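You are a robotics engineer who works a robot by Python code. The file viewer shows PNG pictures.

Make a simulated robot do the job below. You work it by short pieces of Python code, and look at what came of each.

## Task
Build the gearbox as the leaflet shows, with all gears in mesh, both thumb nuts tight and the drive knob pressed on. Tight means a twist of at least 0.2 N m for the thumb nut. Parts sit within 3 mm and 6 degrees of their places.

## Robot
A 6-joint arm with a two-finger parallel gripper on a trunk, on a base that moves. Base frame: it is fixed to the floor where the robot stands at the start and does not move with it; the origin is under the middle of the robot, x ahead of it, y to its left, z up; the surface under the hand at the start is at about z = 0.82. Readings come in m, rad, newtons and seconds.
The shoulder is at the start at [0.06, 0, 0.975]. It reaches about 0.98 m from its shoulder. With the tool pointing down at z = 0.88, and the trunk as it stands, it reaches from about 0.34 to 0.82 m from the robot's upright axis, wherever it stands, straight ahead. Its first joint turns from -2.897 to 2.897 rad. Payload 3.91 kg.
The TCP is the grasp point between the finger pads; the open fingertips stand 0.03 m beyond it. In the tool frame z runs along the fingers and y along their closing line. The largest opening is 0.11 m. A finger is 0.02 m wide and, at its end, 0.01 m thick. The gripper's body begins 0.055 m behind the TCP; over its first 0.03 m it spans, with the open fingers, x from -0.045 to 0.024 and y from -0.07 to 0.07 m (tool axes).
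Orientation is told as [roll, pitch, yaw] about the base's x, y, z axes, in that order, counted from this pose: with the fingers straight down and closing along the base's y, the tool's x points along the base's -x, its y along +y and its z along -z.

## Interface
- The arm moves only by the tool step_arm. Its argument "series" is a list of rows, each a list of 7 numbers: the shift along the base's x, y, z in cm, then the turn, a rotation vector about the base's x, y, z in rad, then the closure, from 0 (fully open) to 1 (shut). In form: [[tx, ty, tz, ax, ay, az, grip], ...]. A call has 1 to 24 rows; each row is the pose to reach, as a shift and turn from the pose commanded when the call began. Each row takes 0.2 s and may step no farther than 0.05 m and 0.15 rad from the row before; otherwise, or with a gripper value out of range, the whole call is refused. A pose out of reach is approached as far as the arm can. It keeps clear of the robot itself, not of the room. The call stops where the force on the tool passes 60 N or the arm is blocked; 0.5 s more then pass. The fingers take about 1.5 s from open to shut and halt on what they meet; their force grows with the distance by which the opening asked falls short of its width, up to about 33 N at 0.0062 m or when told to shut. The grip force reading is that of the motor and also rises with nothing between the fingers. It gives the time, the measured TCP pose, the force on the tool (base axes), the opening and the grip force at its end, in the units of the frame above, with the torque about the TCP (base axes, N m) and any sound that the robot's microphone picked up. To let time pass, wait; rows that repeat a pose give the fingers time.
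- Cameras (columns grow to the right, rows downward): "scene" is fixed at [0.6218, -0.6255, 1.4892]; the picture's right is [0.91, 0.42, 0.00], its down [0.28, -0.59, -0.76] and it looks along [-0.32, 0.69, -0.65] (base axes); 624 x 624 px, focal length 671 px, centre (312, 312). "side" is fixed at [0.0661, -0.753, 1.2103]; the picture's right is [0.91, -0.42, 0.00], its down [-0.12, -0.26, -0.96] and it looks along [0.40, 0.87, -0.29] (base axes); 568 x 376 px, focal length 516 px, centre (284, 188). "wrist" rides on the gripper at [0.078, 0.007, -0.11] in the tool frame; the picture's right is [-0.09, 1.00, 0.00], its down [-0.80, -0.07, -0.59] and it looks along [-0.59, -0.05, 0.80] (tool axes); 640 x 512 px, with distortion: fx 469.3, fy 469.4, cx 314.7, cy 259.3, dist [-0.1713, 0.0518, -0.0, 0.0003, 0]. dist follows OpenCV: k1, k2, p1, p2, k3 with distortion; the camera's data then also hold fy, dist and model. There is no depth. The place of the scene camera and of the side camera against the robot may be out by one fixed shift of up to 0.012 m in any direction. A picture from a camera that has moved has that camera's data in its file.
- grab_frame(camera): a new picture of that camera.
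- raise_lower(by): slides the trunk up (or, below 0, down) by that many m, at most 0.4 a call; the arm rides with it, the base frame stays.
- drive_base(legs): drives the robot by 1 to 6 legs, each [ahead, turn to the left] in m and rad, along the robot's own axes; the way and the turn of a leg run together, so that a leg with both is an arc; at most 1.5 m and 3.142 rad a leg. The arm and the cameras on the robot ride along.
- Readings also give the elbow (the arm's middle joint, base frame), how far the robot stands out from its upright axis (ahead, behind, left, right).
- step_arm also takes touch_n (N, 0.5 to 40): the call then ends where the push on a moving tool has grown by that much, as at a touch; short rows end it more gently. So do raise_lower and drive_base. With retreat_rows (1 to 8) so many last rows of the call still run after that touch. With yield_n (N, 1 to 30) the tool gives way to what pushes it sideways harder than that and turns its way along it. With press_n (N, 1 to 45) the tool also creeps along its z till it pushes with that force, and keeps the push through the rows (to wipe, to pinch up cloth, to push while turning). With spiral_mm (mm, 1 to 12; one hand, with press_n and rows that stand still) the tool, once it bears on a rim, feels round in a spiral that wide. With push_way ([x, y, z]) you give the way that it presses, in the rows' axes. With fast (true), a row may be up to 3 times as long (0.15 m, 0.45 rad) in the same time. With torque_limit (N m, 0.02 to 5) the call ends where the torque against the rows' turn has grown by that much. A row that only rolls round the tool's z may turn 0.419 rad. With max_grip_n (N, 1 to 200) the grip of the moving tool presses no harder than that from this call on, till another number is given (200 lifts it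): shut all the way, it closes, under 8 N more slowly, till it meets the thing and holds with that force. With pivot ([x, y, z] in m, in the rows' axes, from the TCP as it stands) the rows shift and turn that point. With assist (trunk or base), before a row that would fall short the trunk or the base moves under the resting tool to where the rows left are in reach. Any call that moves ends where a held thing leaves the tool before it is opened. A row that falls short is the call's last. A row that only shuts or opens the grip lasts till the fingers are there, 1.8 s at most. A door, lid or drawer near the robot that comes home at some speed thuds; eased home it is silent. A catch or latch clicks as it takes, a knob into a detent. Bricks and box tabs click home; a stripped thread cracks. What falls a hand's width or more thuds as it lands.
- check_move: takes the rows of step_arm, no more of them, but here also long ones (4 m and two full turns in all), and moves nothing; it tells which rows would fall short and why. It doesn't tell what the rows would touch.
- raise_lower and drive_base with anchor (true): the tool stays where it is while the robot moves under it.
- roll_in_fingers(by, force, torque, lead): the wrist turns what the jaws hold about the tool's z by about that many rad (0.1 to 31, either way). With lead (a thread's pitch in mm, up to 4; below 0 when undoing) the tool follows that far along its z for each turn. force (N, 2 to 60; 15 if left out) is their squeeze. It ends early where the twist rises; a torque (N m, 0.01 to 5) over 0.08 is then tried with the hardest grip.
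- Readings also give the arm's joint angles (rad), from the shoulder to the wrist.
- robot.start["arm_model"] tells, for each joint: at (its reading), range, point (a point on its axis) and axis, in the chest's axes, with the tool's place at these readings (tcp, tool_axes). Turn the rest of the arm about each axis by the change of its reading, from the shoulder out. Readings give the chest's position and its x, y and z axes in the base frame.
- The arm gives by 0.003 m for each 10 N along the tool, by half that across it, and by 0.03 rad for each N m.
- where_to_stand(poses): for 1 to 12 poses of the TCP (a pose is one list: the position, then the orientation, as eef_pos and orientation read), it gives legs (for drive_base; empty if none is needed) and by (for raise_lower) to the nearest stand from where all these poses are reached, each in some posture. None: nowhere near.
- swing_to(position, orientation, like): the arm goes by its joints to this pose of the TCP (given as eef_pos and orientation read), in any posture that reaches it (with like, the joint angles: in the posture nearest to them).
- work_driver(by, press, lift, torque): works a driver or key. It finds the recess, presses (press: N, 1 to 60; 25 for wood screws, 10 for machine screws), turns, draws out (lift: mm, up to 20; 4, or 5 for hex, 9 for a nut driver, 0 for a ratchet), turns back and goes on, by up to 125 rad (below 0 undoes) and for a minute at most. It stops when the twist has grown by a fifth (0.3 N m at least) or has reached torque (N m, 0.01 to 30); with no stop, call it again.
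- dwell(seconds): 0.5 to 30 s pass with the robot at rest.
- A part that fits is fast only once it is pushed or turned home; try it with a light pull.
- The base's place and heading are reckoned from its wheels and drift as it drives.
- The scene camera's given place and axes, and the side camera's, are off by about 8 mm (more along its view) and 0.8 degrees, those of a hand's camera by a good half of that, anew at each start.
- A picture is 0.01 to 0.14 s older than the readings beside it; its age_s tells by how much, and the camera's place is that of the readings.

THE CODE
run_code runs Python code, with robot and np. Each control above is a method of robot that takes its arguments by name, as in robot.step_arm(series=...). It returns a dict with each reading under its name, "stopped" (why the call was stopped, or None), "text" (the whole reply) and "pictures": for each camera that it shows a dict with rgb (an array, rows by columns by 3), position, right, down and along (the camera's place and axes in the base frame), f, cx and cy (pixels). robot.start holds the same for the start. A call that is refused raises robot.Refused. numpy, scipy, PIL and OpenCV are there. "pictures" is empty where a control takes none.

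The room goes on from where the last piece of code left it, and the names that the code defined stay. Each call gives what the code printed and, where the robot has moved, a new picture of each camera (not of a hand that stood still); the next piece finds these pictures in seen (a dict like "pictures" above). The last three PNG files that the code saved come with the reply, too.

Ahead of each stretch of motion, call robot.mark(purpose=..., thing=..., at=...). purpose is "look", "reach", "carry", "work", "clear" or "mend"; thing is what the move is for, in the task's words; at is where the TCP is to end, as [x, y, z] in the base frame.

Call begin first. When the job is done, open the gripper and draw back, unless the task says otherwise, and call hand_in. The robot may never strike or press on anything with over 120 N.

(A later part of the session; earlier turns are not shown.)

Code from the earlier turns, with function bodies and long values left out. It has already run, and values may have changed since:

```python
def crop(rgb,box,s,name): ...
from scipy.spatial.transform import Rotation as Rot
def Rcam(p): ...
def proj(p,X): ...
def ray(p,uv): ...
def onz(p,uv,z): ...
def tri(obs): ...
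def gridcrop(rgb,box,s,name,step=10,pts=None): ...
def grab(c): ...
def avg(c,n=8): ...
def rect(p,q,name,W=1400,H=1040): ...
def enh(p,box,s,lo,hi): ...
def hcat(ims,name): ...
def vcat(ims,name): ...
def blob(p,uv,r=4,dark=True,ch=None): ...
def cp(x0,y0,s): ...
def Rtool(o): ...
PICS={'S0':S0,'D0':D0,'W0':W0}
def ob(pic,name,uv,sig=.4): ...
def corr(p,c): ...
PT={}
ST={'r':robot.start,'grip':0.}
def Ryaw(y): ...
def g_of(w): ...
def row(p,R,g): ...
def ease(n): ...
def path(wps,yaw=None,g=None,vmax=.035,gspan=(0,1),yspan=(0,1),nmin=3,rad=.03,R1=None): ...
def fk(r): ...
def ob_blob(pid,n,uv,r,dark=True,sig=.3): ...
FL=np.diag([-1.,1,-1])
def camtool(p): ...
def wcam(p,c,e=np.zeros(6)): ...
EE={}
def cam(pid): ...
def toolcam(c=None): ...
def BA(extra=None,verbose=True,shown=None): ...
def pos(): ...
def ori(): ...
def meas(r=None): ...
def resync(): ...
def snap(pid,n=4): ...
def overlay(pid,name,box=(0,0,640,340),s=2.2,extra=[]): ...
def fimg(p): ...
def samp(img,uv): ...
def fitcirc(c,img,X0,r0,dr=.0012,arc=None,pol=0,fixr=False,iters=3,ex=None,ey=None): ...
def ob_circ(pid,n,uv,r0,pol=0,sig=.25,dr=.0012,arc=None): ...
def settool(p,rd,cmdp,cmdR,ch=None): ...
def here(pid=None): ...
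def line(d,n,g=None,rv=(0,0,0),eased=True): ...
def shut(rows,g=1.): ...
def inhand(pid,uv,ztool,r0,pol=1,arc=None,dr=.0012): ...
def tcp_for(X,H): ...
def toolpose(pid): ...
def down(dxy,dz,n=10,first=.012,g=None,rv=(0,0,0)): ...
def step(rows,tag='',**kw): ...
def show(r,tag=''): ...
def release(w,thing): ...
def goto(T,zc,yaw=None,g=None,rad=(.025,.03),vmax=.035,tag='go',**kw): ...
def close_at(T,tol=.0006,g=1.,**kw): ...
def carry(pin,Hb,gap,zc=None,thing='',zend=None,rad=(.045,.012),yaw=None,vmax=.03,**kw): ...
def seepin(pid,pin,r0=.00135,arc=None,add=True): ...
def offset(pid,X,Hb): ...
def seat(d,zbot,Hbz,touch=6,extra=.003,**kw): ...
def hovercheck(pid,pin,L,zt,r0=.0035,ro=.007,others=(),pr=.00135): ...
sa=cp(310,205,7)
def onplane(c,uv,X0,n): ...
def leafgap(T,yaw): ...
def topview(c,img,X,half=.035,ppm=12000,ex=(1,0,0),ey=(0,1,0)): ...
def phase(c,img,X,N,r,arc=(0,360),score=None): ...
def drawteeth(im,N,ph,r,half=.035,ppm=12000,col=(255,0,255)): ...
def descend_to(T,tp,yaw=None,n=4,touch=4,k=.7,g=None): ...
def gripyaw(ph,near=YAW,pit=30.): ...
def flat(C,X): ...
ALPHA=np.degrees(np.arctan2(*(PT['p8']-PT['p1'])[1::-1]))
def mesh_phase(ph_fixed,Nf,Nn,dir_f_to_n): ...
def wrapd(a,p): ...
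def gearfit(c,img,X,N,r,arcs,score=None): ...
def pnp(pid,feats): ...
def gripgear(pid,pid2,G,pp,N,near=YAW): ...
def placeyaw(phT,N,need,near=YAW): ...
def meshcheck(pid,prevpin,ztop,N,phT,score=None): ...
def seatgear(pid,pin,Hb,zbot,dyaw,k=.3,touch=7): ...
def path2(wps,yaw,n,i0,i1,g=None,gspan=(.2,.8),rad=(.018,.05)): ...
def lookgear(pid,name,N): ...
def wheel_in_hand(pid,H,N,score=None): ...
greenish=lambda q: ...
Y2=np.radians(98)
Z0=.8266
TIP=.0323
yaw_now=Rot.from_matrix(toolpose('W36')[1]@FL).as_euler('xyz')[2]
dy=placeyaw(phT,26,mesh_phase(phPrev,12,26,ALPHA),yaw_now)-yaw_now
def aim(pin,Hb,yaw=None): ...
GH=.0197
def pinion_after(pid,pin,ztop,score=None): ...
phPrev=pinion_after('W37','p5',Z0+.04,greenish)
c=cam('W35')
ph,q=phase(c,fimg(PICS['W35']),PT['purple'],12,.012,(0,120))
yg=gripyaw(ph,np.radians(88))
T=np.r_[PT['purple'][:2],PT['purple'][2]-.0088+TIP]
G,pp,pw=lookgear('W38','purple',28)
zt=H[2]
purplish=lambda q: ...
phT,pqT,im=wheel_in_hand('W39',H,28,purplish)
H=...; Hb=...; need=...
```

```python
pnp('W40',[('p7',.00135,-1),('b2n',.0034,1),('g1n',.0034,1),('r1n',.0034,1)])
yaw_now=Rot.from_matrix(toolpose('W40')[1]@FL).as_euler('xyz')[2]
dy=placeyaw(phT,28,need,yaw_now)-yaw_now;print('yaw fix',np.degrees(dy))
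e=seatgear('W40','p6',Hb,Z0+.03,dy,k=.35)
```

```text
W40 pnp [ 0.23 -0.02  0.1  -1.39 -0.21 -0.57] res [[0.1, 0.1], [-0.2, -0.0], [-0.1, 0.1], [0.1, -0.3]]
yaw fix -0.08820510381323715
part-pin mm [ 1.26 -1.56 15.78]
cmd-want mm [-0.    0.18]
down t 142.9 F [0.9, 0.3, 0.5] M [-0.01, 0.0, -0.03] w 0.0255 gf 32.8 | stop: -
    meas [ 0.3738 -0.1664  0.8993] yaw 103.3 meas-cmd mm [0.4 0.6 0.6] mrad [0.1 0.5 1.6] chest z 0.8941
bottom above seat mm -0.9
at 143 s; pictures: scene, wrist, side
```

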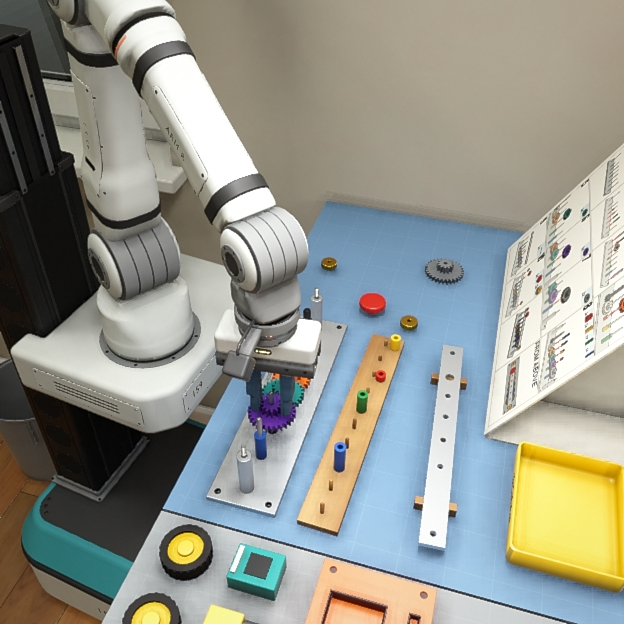

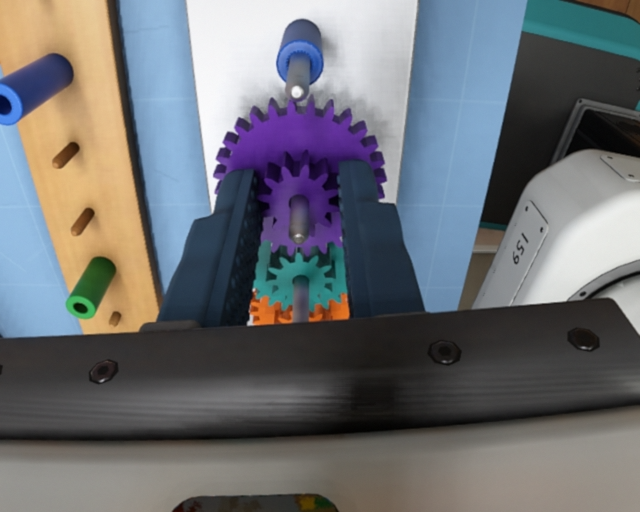

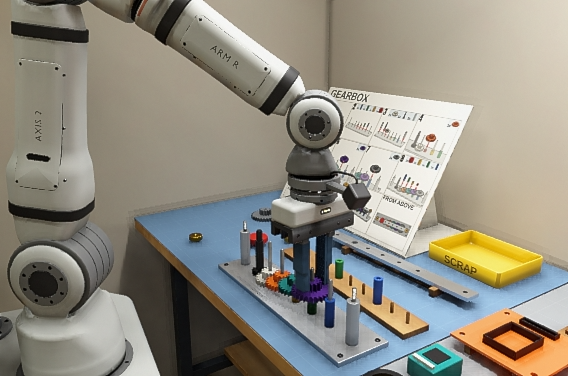

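```python
GH=.0192
release(.040,'purple gear')
phPrev=pinion_after('W41','p6',Z0+.049,purplish)
PT['grey']=onz(cam('S0'),sa(949,407),.8387)
c=cam('W30');print(proj(c,PT['grey']));ph,q=phase(c,fimg(PICS['W30']),PT['grey'],12,.012,(130,290));print(ph,q)
yg=gripyaw(ph,Y2);print(np.degrees(yg),leafgap([*PT['grey'][:2],.862],yg))
T=np.r_[PT['grey'][:2],PT['grey'][2]-.0088+TIP]
robot.mark(purpose='reach',thing='grey gear',at=T.tolist())
goto(T+[0,0,.022],0.962,yg,g=g_of(.044),rad=(.018,.06),gspan=(.2,.8),yspan=(.2,.9),vmax=.04)
snap('W42');G,pp,pw=lookgear('W42','grey',30)
```

```text
open t 143.6 F [0.8, 0.0, -0.6] M [0.0, 0.01, 0.03] w 0.0407 gf 0.1 | stop: -
    ['mean force: [-0.18, 0.13, -0.02]']
    meas [ 0.3738 -0.1664  0.8992] yaw 103.3 meas-cmd mm [0.4 0.6 0.5] mrad [0.1 0.5 1.6] chest z 0.894
pinion phase 28.4 centre off [-0.43  0.89] expected 28.4
[[636.1851  83.8228]]
14.275206350034628 0.643301403553705
89.27520635003464 0.058559398668057455
go t 148.5 F [-0.1, 0.3, 0.7] M [-0.03, -0.03, -0.04] w 0.0437 gf 0.0 | stop: -
    meas [0.479  0.2504 0.8831] yaw 89.1 meas-cmd mm [-0.   0.1 -1.1] mrad [ 1.5  1.4 -2.6] chest z 0.894
grey seen [0.4785 0.2515 0.8387] [-0.5112  1.1856  0.    ] r 0.003260664401493891 1.8636186045127914e-05
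pinion (np.float64(13.311912438396854), np.float64(0.6417641538235291)) wheel 7.209796792021197 [  0.207   -0.2704 -11.    ]
at 149 s; pictures: scene, wrist, side, a.png
```

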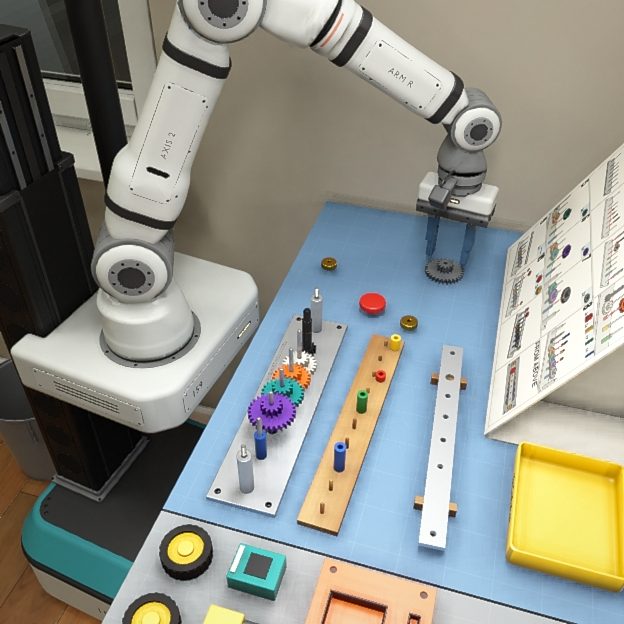

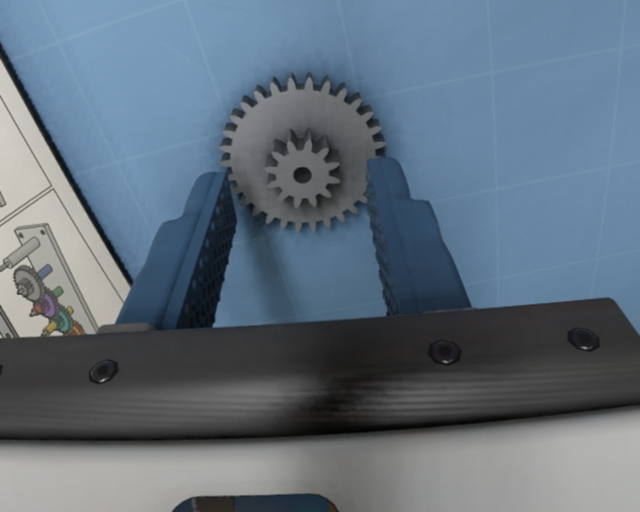

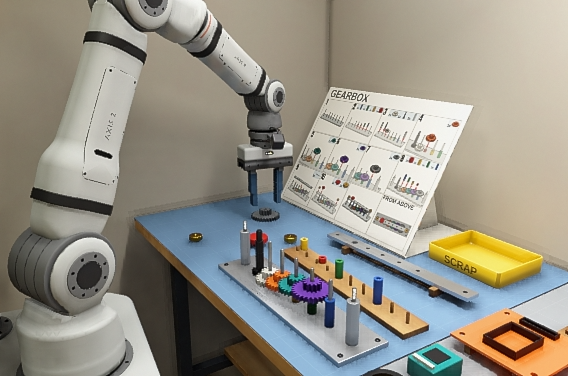

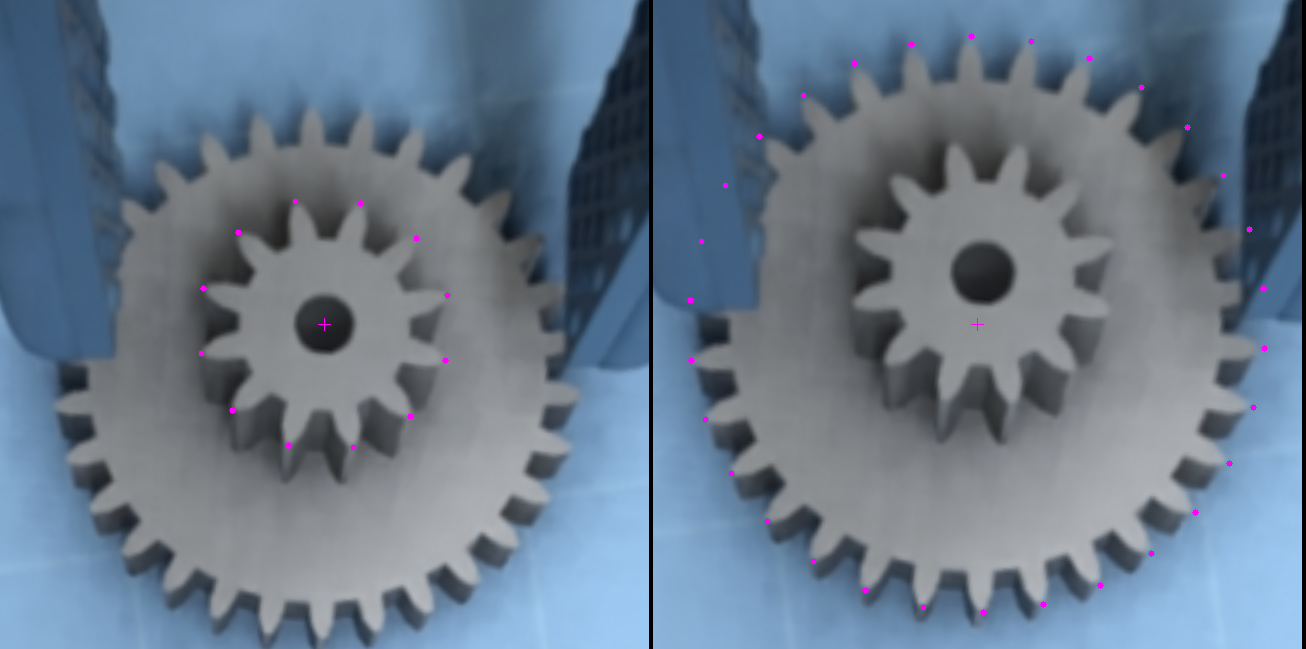

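```python
H=gripgear('W42','W43',G,pp,30);zt=H[2]
reddish=lambda q:q[:,0]
phT,pqT,im=wheel_in_hand('W43',H,30,reddish);hcat([im],'b.png')
now=(np.degrees(ST['yaw'])+180-phT)%12;print('world phase now',now,'was',pw)
if ST['r']['width']>.024 and abs(H[0])<.003 and abs(wrapd(now-pw,12))<2:
    need=mesh_phase(phPrev,12,30,ALPHA);yp=placeyaw(phT,30,need,np.radians(96));print(need,np.degrees(yp))
    Hb=H+[0,0,GH]
    carry('p7',Hb,.018,zc=.974,thing='grey gear',zend=Z0+.04+Hb[2],yaw=yp,yspan=(.1,.8),rad=(.07,.016),vmax=.042)
    snap('W44');H=inhand('W44',None,zt,.00325,dr=.002);Hb=H+[0,0,GH]
    overlay('W44','a.png',(160,0,440,330),3)
```

```text
down t 149.9 F [-0.9, 0.0, -0.6] M [0.0, 0.0, 0.01] w 0.0437 gf 0.0 | stop: -
    meas [0.4793 0.2497 0.8635] yaw 88.6 meas-cmd mm [ 0.7 -1.3  0.8] mrad [1.5 1.4 4.5] chest z 0.894
shut t 150.6 F [0.7, 0.8, 0.0] M [0.02, 0.05, -0.04] w 0.0253 gf 33.1 | stop: -
    ['mean force: [-0.05, 0.09, -0.04]']
    meas [0.4798 0.25   0.8631] yaw 88.6 meas-cmd mm [ 1.2 -1.   0.4] mrad [1.5 1.4 4.5] chest z 0.894
inhand [-1.38 -0.13 24.21] r 3.29 err 0.01
in hand wheel (np.float64(8.896352272539318), np.float64(0.6395667201309043)) pinion (np.float64(14.51432722130481), np.float64(0.6069931390786037))
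world phase now 7.415560165857528 was 7.209796792021197
11.440652025033067 92.33700429757239
carry t 154.7 F [-0.6, -0.1, -0.4] M [0.02, 0.03, -0.01] w 0.0253 gf 32.8 | stop: -
    meas [ 0.3787 -0.2087  0.9594] yaw 92.2 meas-cmd mm [-0.6  0.6  1.5] mrad [ 3.6  2.2 -2.8] chest z 0.894
inhand [-1.36 -0.11 24.21] r 3.23 err 0.01
at 155 s; pictures: scene, wrist, side, b.png, a.png
```

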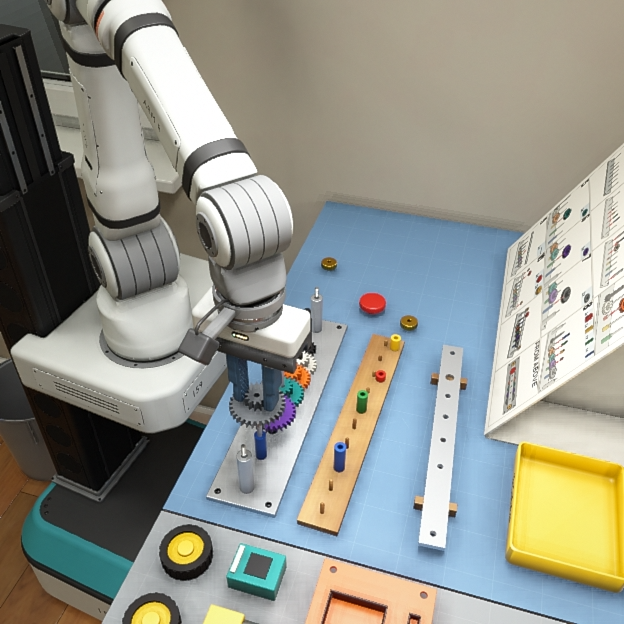

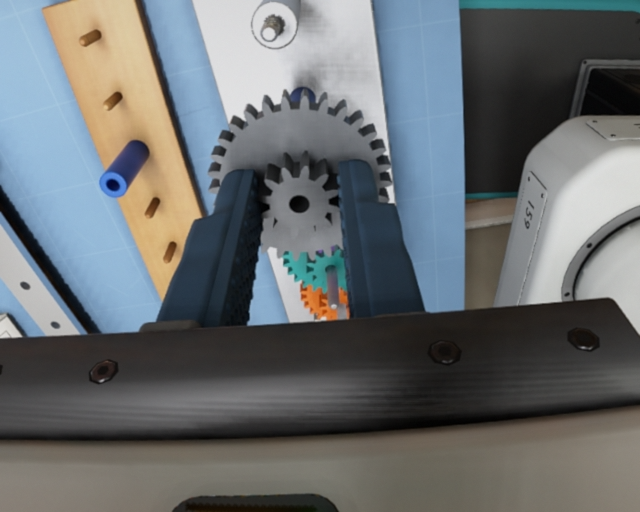

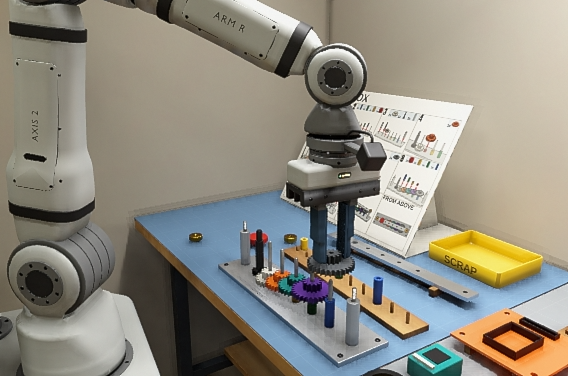

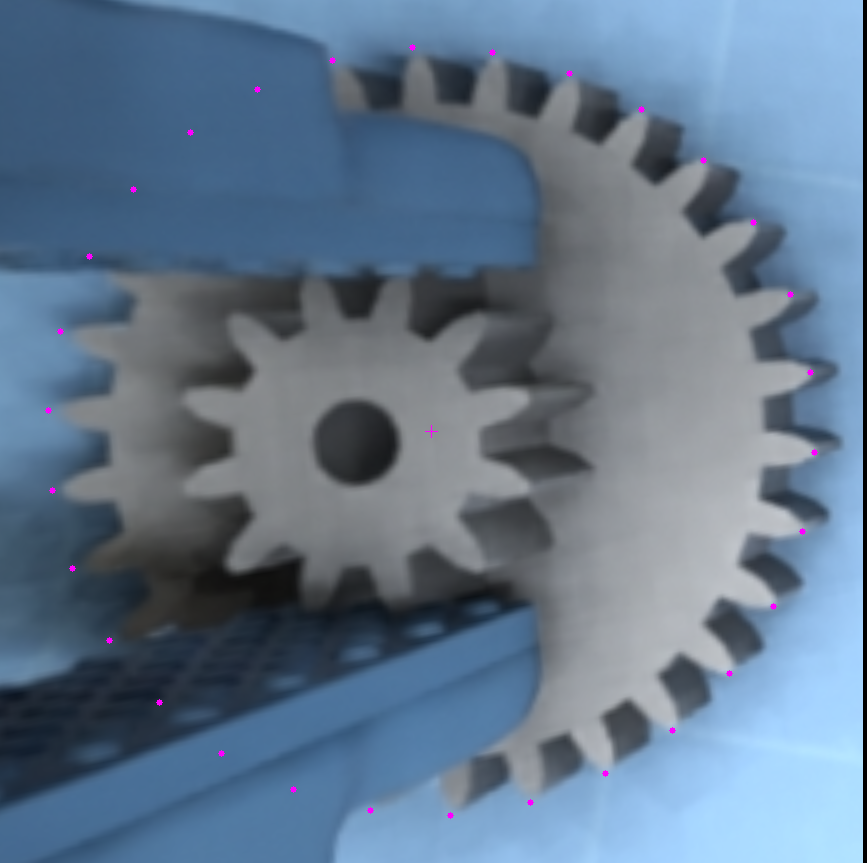

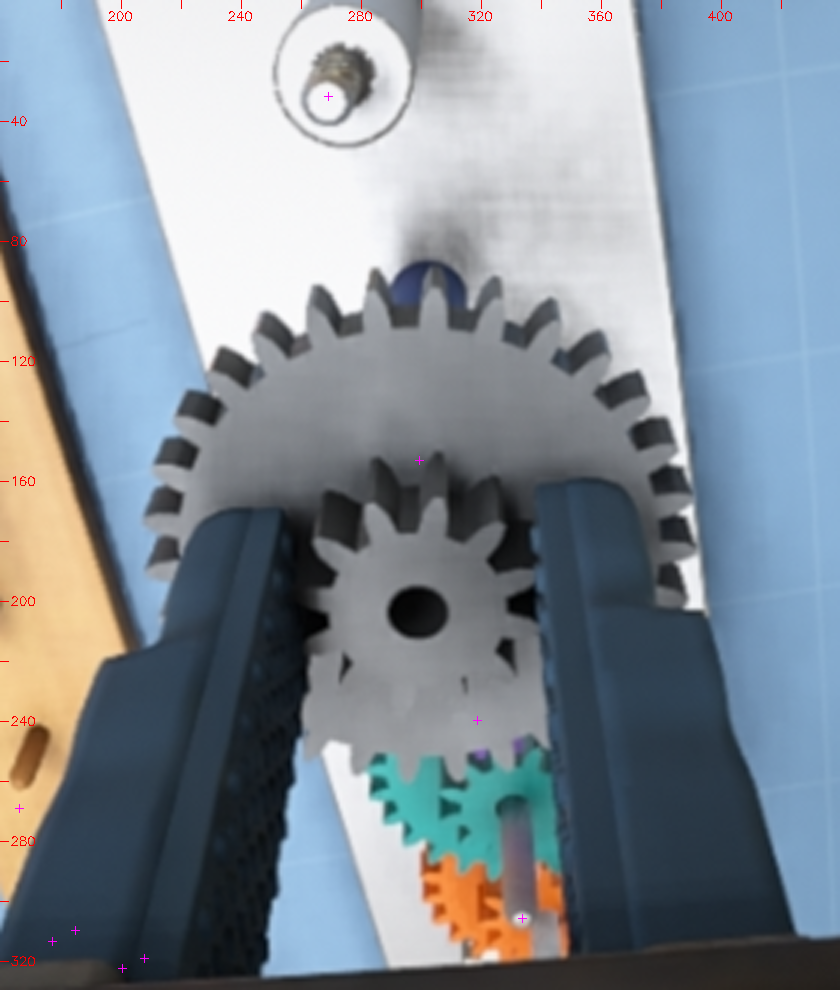

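```python
pnp('W44',[('p8',.002,-1),('p5',.00135,-1),('b2n',.0034,1),('h5',.0035,1),('h4',.0035,1)])
yaw_now=Rot.from_matrix(toolpose('W44')[1]@FL).as_euler('xyz')[2]
dy=placeyaw(phT,30,need,yaw_now)-yaw_now;print('yaw fix',np.degrees(dy))
e=seatgear('W44','p7',Hb,Z0+.04,dy,k=.35)
```

```text
W44 pnp [-0.12 -0.49  0.26 -0.24  0.04 -0.69] res [[0.1, -0.1], [0.0, 0.1], [-0.2, 0.0], [0.1, -0.0], [-0.1, -0.1]]
yaw fix 0.24619964361205118
part-pin mm [-0.72  0.09 19.68]
cmd-want mm [-0.02  0.18]
down t 156.4 F [0.1, 0.9, 0.6] M [0.01, 0.02, 0.01] w 0.0253 gf 32.9 | stop: stopped in row 4: the force on the tool changed by as much as was asked; the commanded pose now lies on the row's line, as far along as the tool got
    meas [ 0.3811 -0.2102  0.9411] yaw 92.1 meas-cmd mm [ 1.5 -0.8  0. ] mrad [ 3.2  1.6 -4.3] chest z 0.8939
bottom above seat mm 31.1
at 156 s; pictures: scene, wrist, side
```

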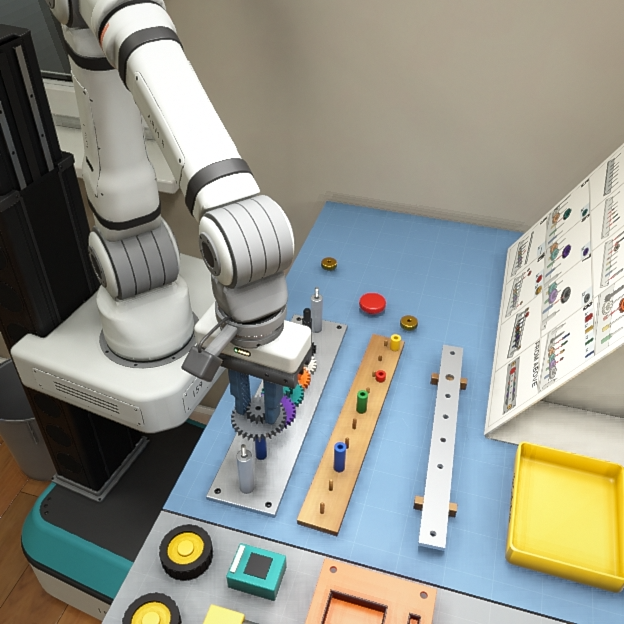

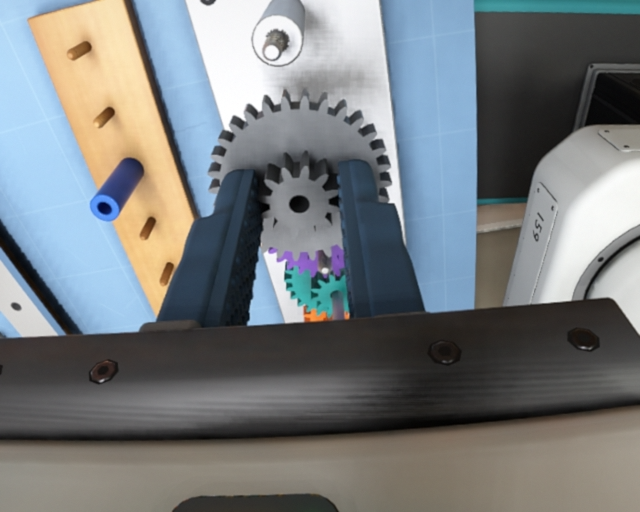

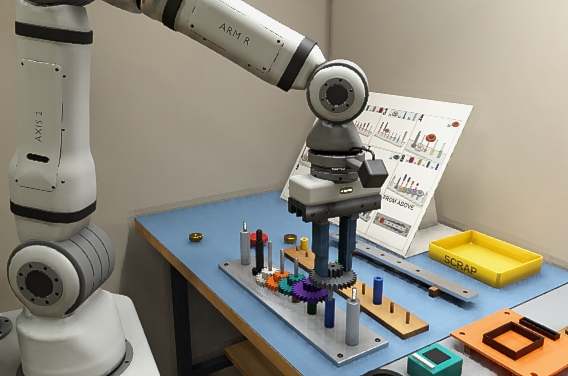

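```python
snap('W45');pnp('W45',[('p8',.002,-1),('p6',.00135,-1),('b2n',.0034,1),('h5',.0035,1)])
H=inhand('W45',None,zt,.00325,dr=.002);Hb=H+[0,0,GH]
phT2,pq2,im=wheel_in_hand('W45',H,30,reddish)
d1=offset('W45',PT['p7'],Hb);d2=aim('p7',Hb)
tc=toolcam();print(gearfit(tc,fimg(PICS['W45']),H+[0,0,.011],30,.03,[(-65,-25),(-20,20),(25,65)],reddish),gearfit(tc,fimg(PICS['W44']),H+[0,0,.011],30,.03,[(-65,-25),(-20,20),(25,65)],reddish))
```

```text
W45 pnp [-0.37 -1.17 -0.1  -0.18  0.13  0.31] res [[0.1, -0.1], [0.0, -0.0], [-0.2, -0.1], [0.2, 0.1]]
inhand [-1.37 -0.11 24.21] r 3.23 err 0.01
in hand wheel (np.float64(8.390070068086922), np.float64(0.5006720938100206)) pinion (np.float64(14.591754643506645), np.float64(0.6494650901739427))
part-pin mm [ 1.35 -1.87  0.86]
cmd-want mm [0.25 0.04]
(array([-0.0015, -0.0016,  0.0352]), np.float64(10.419068648864338)) (array([-0.0014, -0.0023,  0.0352]), np.float64(11.361551060264292))
at 156 s; pictures: none, as the robot has not moved
```

```python
dxy=-d1[:2]*.8
dz=meas()[0][2]-Hb[2]-(Z0+.04)+.002
rows=[[dxy[0]*100,dxy[1]*100,.05,0,0,0,1.],[dxy[0]*100,dxy[1]*100,-.05,0,0,0,1.]]+down(dxy,dz,6,.004)
step(rows,'down',touch_n=7);print((meas()[0][2]-Hb[2]-Z0-.04)*1000)
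```

```text
down t 158.9 F [0.8, -2.0, 1.3] M [-0.03, -0.01, -0.02] w 0.0253 gf 32.9 | stop: stopped in row 8: the force on the tool changed by as much as was asked; the commanded pose now lies on the row's line, as far along as the tool got
    meas [ 0.3786 -0.2078  0.9101] yaw 92.3 meas-cmd mm [0.1 0.2 0. ] mrad [-1.8 -1.7 -0.6] chest z 0.894
0.10181660960654343
at 159 s; pictures: scene, wrist, side
```

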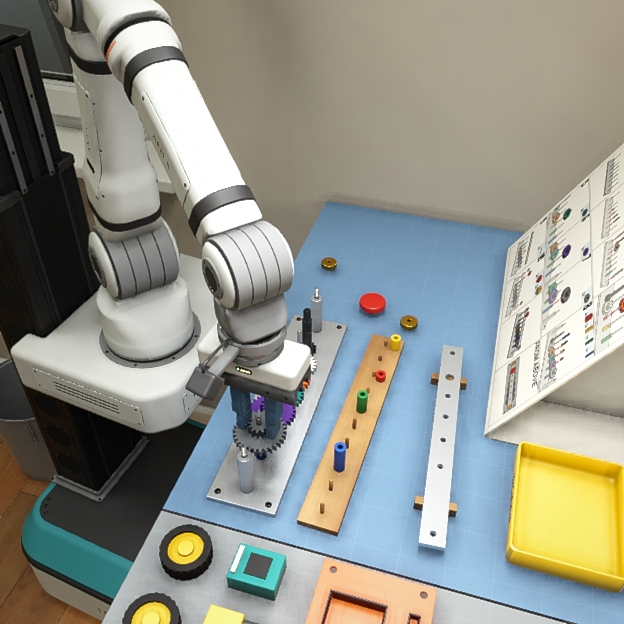

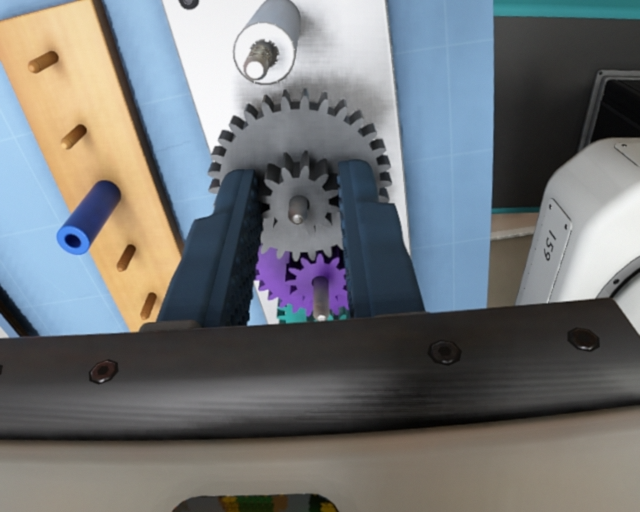

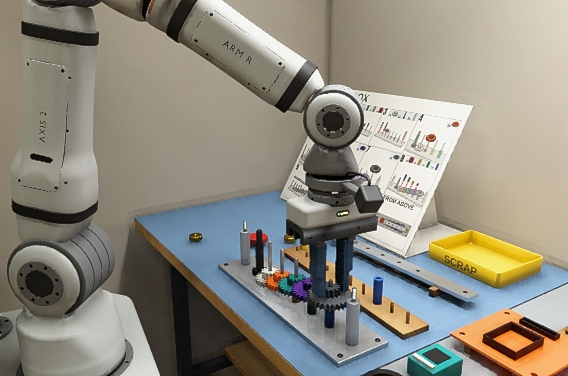

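```python
release(.040,'grey gear')
for n in('b2n','g1n','y1n','r1n'): print(n,PT[n])
YB=np.array([0,.0006,0])  # readings lie this much beyond the seen place with the camera on the near side
T=np.r_[PT['b2n'][:2],PT['b2n'][2]-.018+TIP]
robot.mark(purpose='reach',thing='second blue spacer',at=T.tolist())
goto(T+YB,0.955,Y2,g=g_of(.03),rad=(.015,.035),gspan=(.4,.8),yspan=(.2,.9),vmax=.03)
snap('W46');zt=here('W46')[2]-PT['b2n'][2];H=inhand('W46',None,zt,.0035,dr=.003)
def nudge_shut(pid,H,k=.7):
    d=toolpose(pid)[1]@np.array([H[0] if abs(H[0])>.002 else 0,H[1],0])*k;d[2]=0
    if abs(H[1])<.0011 and abs(H[0])<.002: return step([[0,0,0,0,0,0,1.]],'shut')
    return step([list(d*100)+[0,0,0,ST['grip']],list(d*100)+[0,0,0,1.]],'shut')
if np.abs(H[:2]).max()<.004:
    nudge_shut('W46',H)
    snap('W47');zt=here('W47')[2]-PT['b2n'][2];H=inhand('W47',None,zt,.0035,dr=.003)
    Hb=H+[0,0,.04]
    carry('p3',Hb,.026,thing='second blue spacer',zend=Z0+.02+Hb[2],yaw=Y2,rad=(.055,.014),vmax=.033)
    snap('W48');H=inhand('W48',None,zt,.0035,dr=.002);Hb=H+[0,0,.04]
    overlay('W48','a.png',(160,0,440,330),3)
```

```text
open t 159.5 F [-0.5, 0.3, 0.8] M [-0.02, 0.02, -0.01] w 0.0405 gf 0.1 | stop: -
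    ['mean force: [0.69, -1.16, 0.49]']
    meas [ 0.3781 -0.2067  0.91  ] yaw 92.3 meas-cmd mm [-0.4  1.3 -0.1] mrad [-1.8 -1.7 -0.6] chest z 0.894
b2n [ 0.4724 -0.1864  0.869 ]
g1n [ 0.4639 -0.0912  0.859 ]
y1n [0.4661 0.0361 0.8479]
r1n [ 0.468  -0.0295  0.8384]
go t 162.0 F [-0.2, -0.1, -0.6] M [-0.03, 0.01, -0.04] w 0.0301 gf 0.1 | stop: -
    meas [ 0.474  -0.187   0.8799] yaw 98.0 meas-cmd mm [ 1.7 -1.1 -3.5] mrad [1.5 3.7 0.2] chest z 0.894
inhand [-1.77  1.6  10.91] r 3.36 err 0.04
shut t 162.9 F [0.3, -0.2, -1.1] M [0.01, 0.01, 0.0] w 0.0128 gf 33.1 | stop: -
    meas [ 0.4733 -0.1862  0.8806] yaw 98.0 meas-cmd mm [ 2.1 -0.3 -2.8] mrad [1.2 3.  0.2] chest z 0.894
inhand [-0.82 -0.09 11.66] r 3.33 err 0.04
carry t 165.6 F [1.0, -0.7, 0.7] M [0.0, 0.02, 0.02] w 0.0128 gf 32.8 | stop: -
    meas [ 0.3583 -0.0529  0.9724] yaw 98.0 meas-cmd mm [-0.3  1.6 -1.7] mrad [1.8 2.3 0.4] chest z 0.894
inhand [-0.84 -0.05 11.66] r 3.37 err 0.03
at 166 s; pictures: scene, wrist, side, a.png
```

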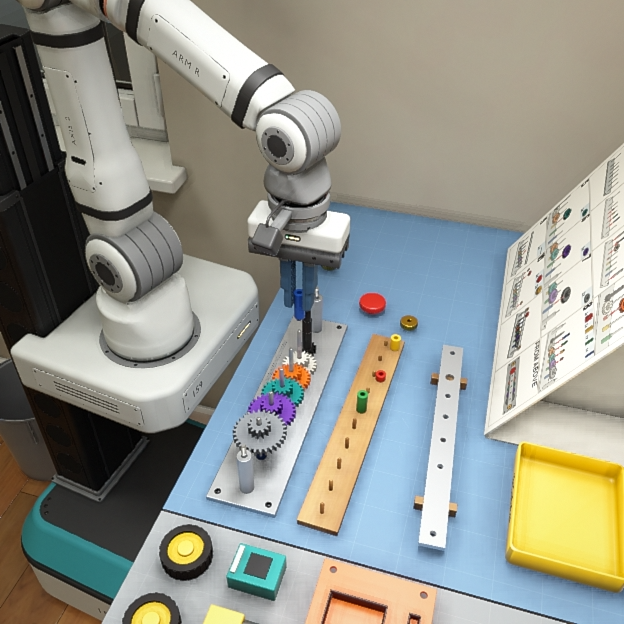

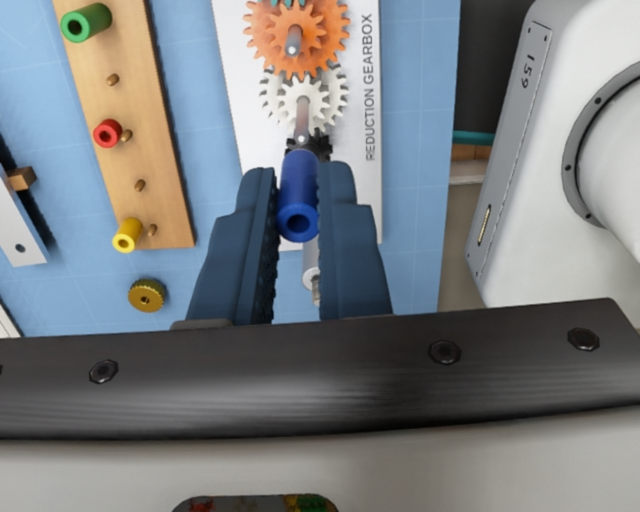

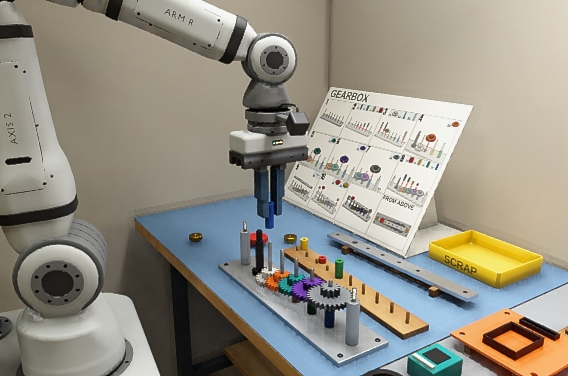

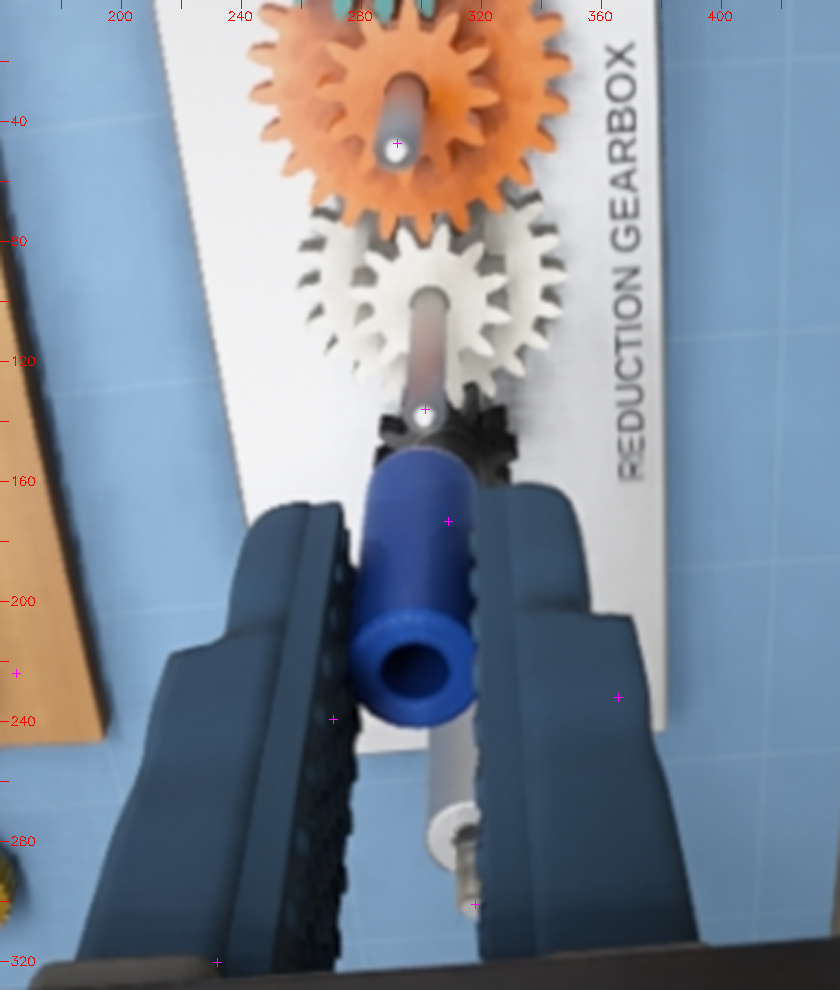

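```python
def place(pid,pin,Hb,zbot,k=.35,touch=7,extra=.002):
    d1=offset(pid,PT[pin],Hb);d2=aim(pin,Hb);d2=d2+np.r_[EE.get(pid,np.zeros(6))[:2]*.7,0]
    dd=k*d1[:2]+(1-k)*d2[:2]
    return seat(dd,zbot,Hb[2],touch=touch,extra=extra)
pnp('W48',[('p3',.00135,-1),('p4',.00135,-1),('g1n',.0034,1),('r1n',.0034,1),('y1n',.0034,1),('h1',.0035,1)])
e=place('W48','p3',Hb,Z0+.0197)
if e<3:
    release(.028,'second blue spacer')
    T=np.r_[PT['g1n'][:2],PT['g1n'][2]-.015+TIP]
    robot.mark(purpose='reach',thing='second green spacer',at=T.tolist())
    goto(T+[0,.0003,.001],0.955,Y2,rad=(.018,.035),vmax=.028)
    snap('W49');zt=here('W49')[2]-PT['g1n'][2];H=inhand('W49',None,zt,.0035,dr=.003)
    if np.abs(H[:2]).max()<.004:
        nudge_shut('W49',H)
        snap('W50');zt=here('W50')[2]-PT['g1n'][2];H=inhand('W50',None,zt,.0035,dr=.003)
        Hb=H+[0,0,.03]
        carry('p4',Hb,.026,thing='second green spacer',zend=Z0+.03+Hb[2],yaw=Y2,rad=(.05,.014),vmax=.03)
        snap('W51');H=inhand('W51',None,zt,.0035,dr=.002);Hb=H+[0,0,.03]
        overlay('W51','a.png',(160,0,440,330),3)
```

```text
W48 pnp [-0.04 -0.8  -0.11 -3.41  0.49 -1.13] res [[0.1, 0.2], [0.0, 0.4], [-0.2, -0.4], [-0.1, -0.6], [-0.2, -0.8], [0.5, 1.0]]
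part-pin mm [-0.28  0.73 24.35]
cmd-want mm [-0.05  0.21]
down t 168.9 F [-0.4, 0.7, 1.1] M [0.02, -0.03, -0.04] w 0.0128 gf 32.7 | stop: -
    meas [ 0.3594 -0.0545  0.8979] yaw 98.0 meas-cmd mm [0.7 0.  0.2] mrad [1.8 4.  0.1] chest z 0.8941
bottom above seat mm -0.1
open t 169.8 F [0.8, 0.7, 0.1] M [-0.03, 0.01, -0.03] w 0.028 gf 0.1 | stop: -
    ['mean force: [-0.21, -0.51, 0.65]']
    meas [ 0.3594 -0.0545  0.8978] yaw 98.0 meas-cmd mm [0.7 0.  0.1] mrad [1.8 4.  0.1] chest z 0.894
go t 172.3 F [-0.6, -0.2, -0.5] M [0.0, -0.01, 0.01] w 0.028 gf 0.0 | stop: -
    meas [ 0.4639 -0.09    0.8756] yaw 98.0 meas-cmd mm [-0.   0.8 -1.7] mrad [1.8 3.3 0.1] chest z 0.894
inhand [-0.09 -0.25 16.56] r 3.42 err 0.03
shut t 173.1 F [-0.1, 0.4, -0.8] M [-0.02, 0.03, 0.01] w 0.013 gf 33.0 | stop: -
    ['mean force: [-0.22, 0.01, 0.05]']
    meas [ 0.4642 -0.0901  0.8756] yaw 97.9 meas-cmd mm [ 0.3  0.8 -1.7] mrad [ 1.4  1.9 -1.3] chest z 0.894
inhand [-0.03 -0.06 16.49] r 3.45 err 0.06
carry t 175.3 F [-0.1, -0.4, -0.2] M [-0.03, -0.02, 0.01] w 0.013 gf 33.1 | stop: -
    meas [ 0.3635 -0.0895  0.9671] yaw 98.0 meas-cmd mm [ 0.2 -0.3 -1.8] mrad [ 0.7  2.5 -0.5] chest z 0.894
inhand [-0.04 -0.07 16.49] r 3.44 err 0.04
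at 175 s; pictures: scene, wrist, side, a.png
```

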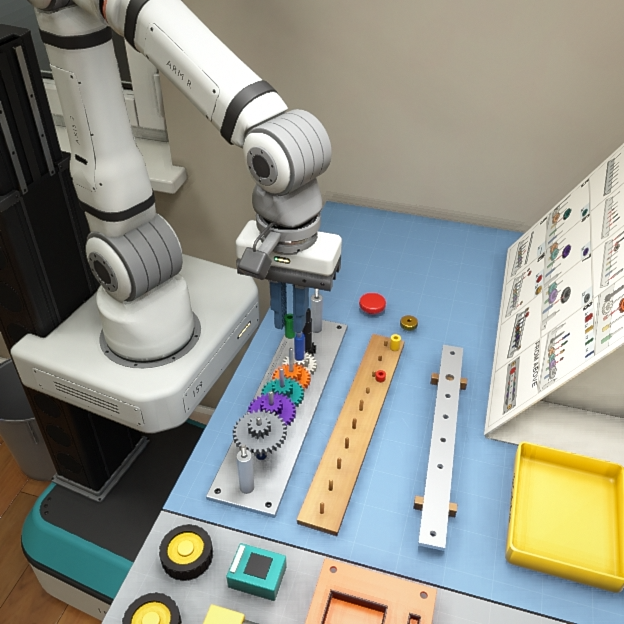

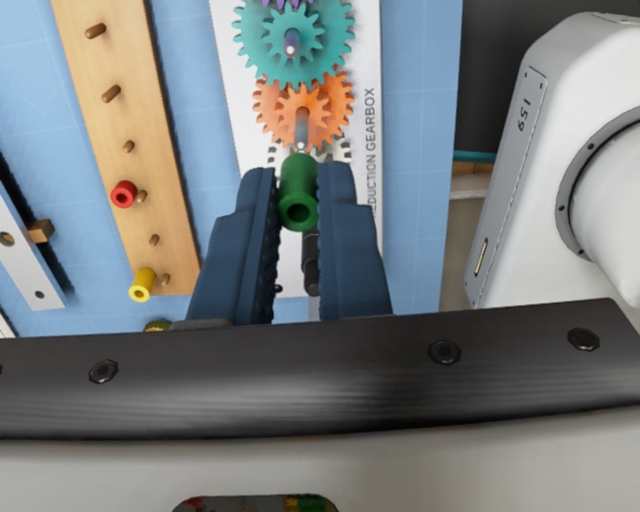

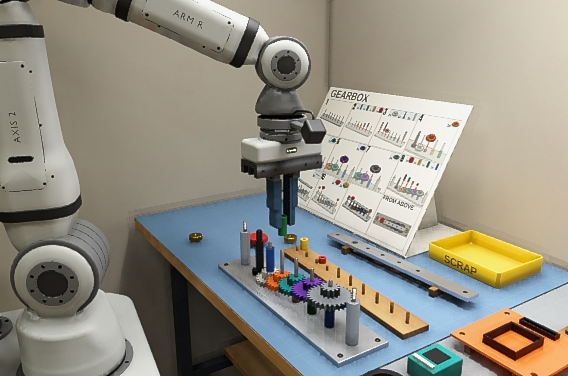

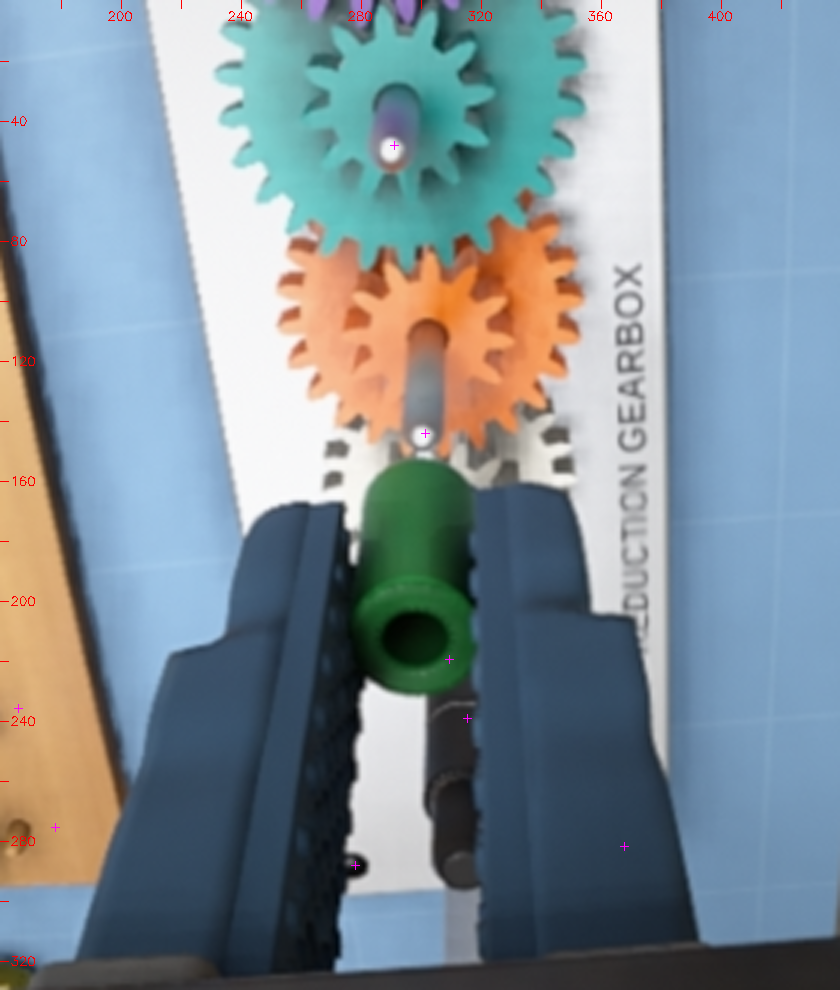

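```python
pnp('W51',[('p4',.00135,-1),('p5',.00135,-1),('r1n',.0034,1),('y1n',.0034,1),('h1',.0035,1)])
e=place('W51','p4',Hb,Z0+.0297)
c=cam('W27');yp_=onz(c,(563.5,145),.835);rp_=onz(c,(529.5,272),.8365);print('pegs rel',yp_-PT['y1n'],rp_-PT['r1n'])
if e<3:
    release(.028,'second green spacer')
    a=np.degrees(np.arctan2(*(yp_-PT['y1n'])[1::-1]))%180;yy=np.radians(wrapd(a,180)+10);print(np.degrees(yy))
    T=np.r_[PT['y1n'][:2],PT['y1n'][2]-.012+TIP]
    robot.mark(purpose='reach',thing='second yellow spacer',at=T.tolist())
    p=pos()
    step(path2([[p[0],p[1],.96],[T[0],T[1],.96],T+[0,0,.02]],yy,17,4,16,g=g_of(.027),rad=(.016,.04)),'go')
    snap('W52');zt=here('W52')[2]-PT['y1n'][2];H=inhand('W52',None,zt,.0035,dr=.003)
    overlay('W52','a.png',(180,60,420,300),4)
```

```text
W51 pnp [-0.38 -0.38 -0.15 -1.4  -0.06 -1.25] res [[0.2, 0.3], [0.1, -0.0], [-0.3, -0.7], [-0.3, -0.7], [0.4, 0.8]]
part-pin mm [-0.26 -0.86 24.3 ]
cmd-want mm [0.01 0.21]
down t 178.9 F [1.2, 0.1, 2.0] M [0.02, 0.02, 0.03] w 0.013 gf 32.9 | stop: stopped in row 8: the force on the tool changed by as much as was asked; the commanded pose now lies on the row's line, as far along as the tool got
    meas [ 0.3626 -0.0885  0.9029] yaw 98.0 meas-cmd mm [-1.   0.4  0. ] mrad [ 1.5  0.2 -0.6] chest z 0.894
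bottom above seat mm 0.1
pegs rel [-0.0139  0.001  -0.0129] [-0.011   0.0032 -0.0019]
open t 179.4 F [0.3, 0.5, 0.5] M [0.0, -0.02, 0.0] w 0.028 gf 0.0 | stop: -
    ['mean force: [0.08, 0.28, 0.37]']
    meas [ 0.3619 -0.0889  0.9016] yaw 97.9 meas-cmd mm [-1.6 -0.  -1.3] mrad [ 1.4  0.2 -1.3] chest z 0.894
6.03368964462959
max step 2.0982646698792147 0.13156679644362068
go t 183.2 F [-0.6, -0.9, 0.3] M [-0.02, 0.01, -0.03] w 0.028 gf 0.0 | stop: -
    meas [0.4672 0.0363 0.8867] yaw 5.9 meas-cmd mm [ 1.1  0.2 -1.5] mrad [-1.8  1.8 -1.5] chest z 0.894
inhand [ 1.07  0.26 38.89] r 3.41 err 0.16
at 183 s; pictures: scene, wrist, side, a.png
```

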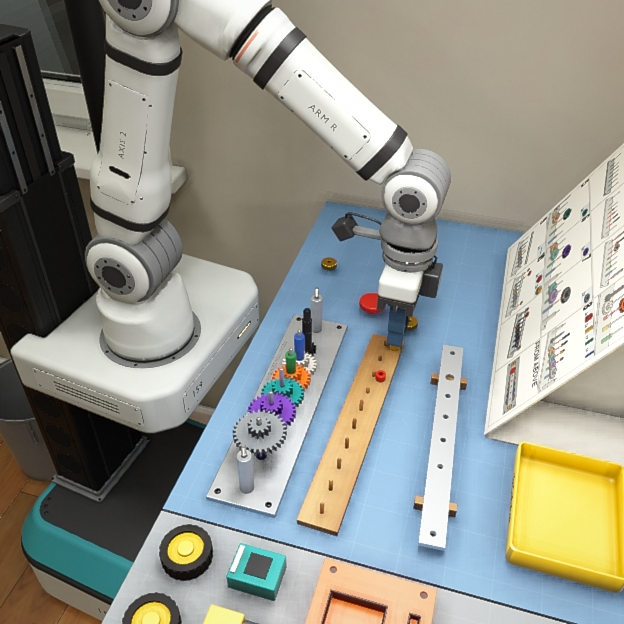

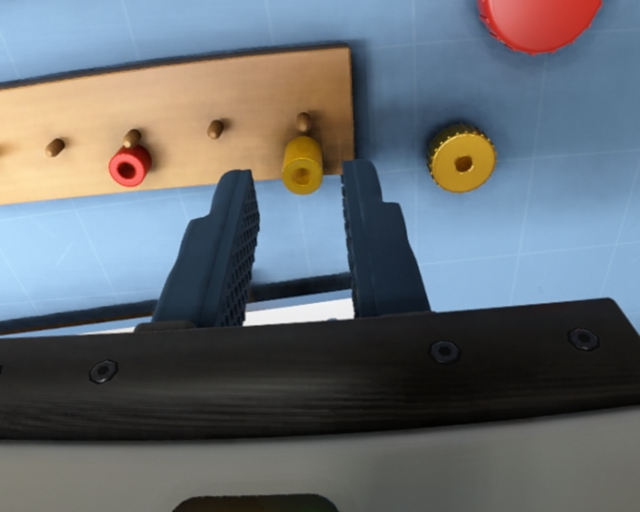

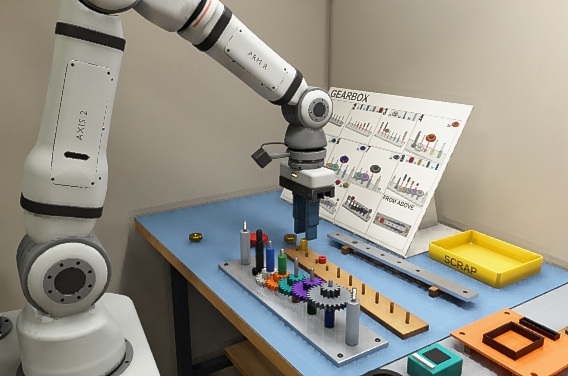

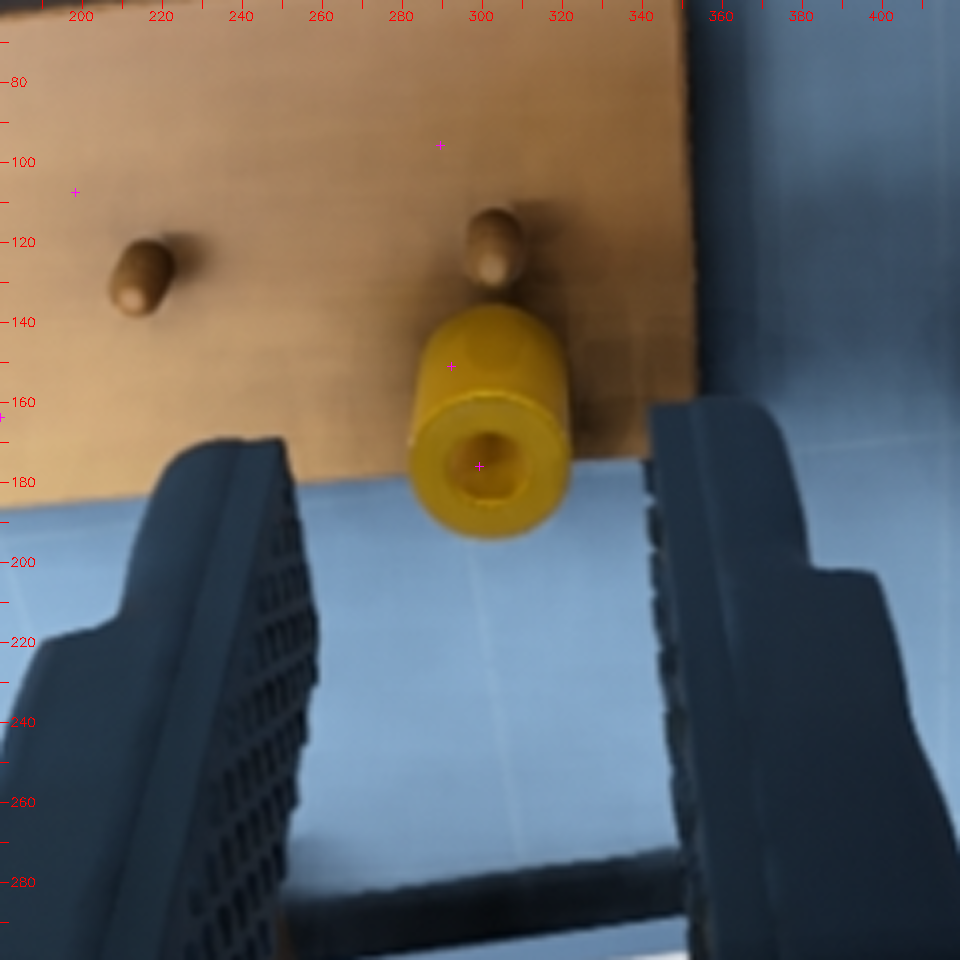

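```python
H=inhand('W52',(302,176),zt,.007,pol=0,arc=[(90,270)])
tp,tR=toolpose('W52');Xy=tp+tR@H;print(Xy,Xy-PT['y1n'])
ob_circ('W52','nutB',(463,163.5),.0032,1,sig=.4);ob_circ('W52','r1n',(126.5,171),.0035,1)
r=descend_to(np.r_[Xy[:2],PT['y1n'][2]-.012+TIP],tp,None,n=3,k=.6)
if not r['stopped']:
    step([[0,0,0,0,0,0,1.]],'shut')
    snap('W53');zt=here('W53')[2]-PT['y1n'][2];H=inhand('W53',None,zt,.0035,pol=0,dr=.002);H2=inhand('W53',None,zt,.007,pol=0,arc=[(125,235),(-50,50)])
    gridcrop(PICS['W53']['rgb'],(220,90,380,260),5,'a.png',10,proj(toolcam(),[H,H2]))
```

```text
inhand [ 0.86  0.9  38.89] r 6.9 err 0.01
[0.4663 0.0369 0.8479] [0.0002 0.0009 0.    ]
W52 nutB uv [463.  163.4] r 3.43 err 0.07
W52 r1n uv [126.1 170.2] r 3.53 err 0.04
down t 184.4 F [1.0, -0.6, -0.7] M [-0.01, -0.03, -0.01] w 0.028 gf 0.1 | stop: -
    meas [0.4668 0.0361 0.8682] yaw 6.1 meas-cmd mm [ 1.3 -0.4 -0.7] mrad [-1.7  1.1  0.6] chest z 0.894
shut t 185.1 F [-0.6, -0.2, -0.4] M [-0.01, 0.0, 0.0] w 0.0127 gf 32.8 | stop: -
    ['mean force: [0.1, 0.18, -0.06]']
    meas [0.4671 0.0361 0.8676] yaw 6.1 meas-cmd mm [ 1.6 -0.4 -1.3] mrad [-1.7  1.1  0.6] chest z 0.894
inhand [ 0.3  -0.35 19.78] r 3.28 err 0.1
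inhand [ 0.07 -0.29 19.78] r 6.9 err 0.05
at 185 s; pictures: scene, wrist, side, a.png
```

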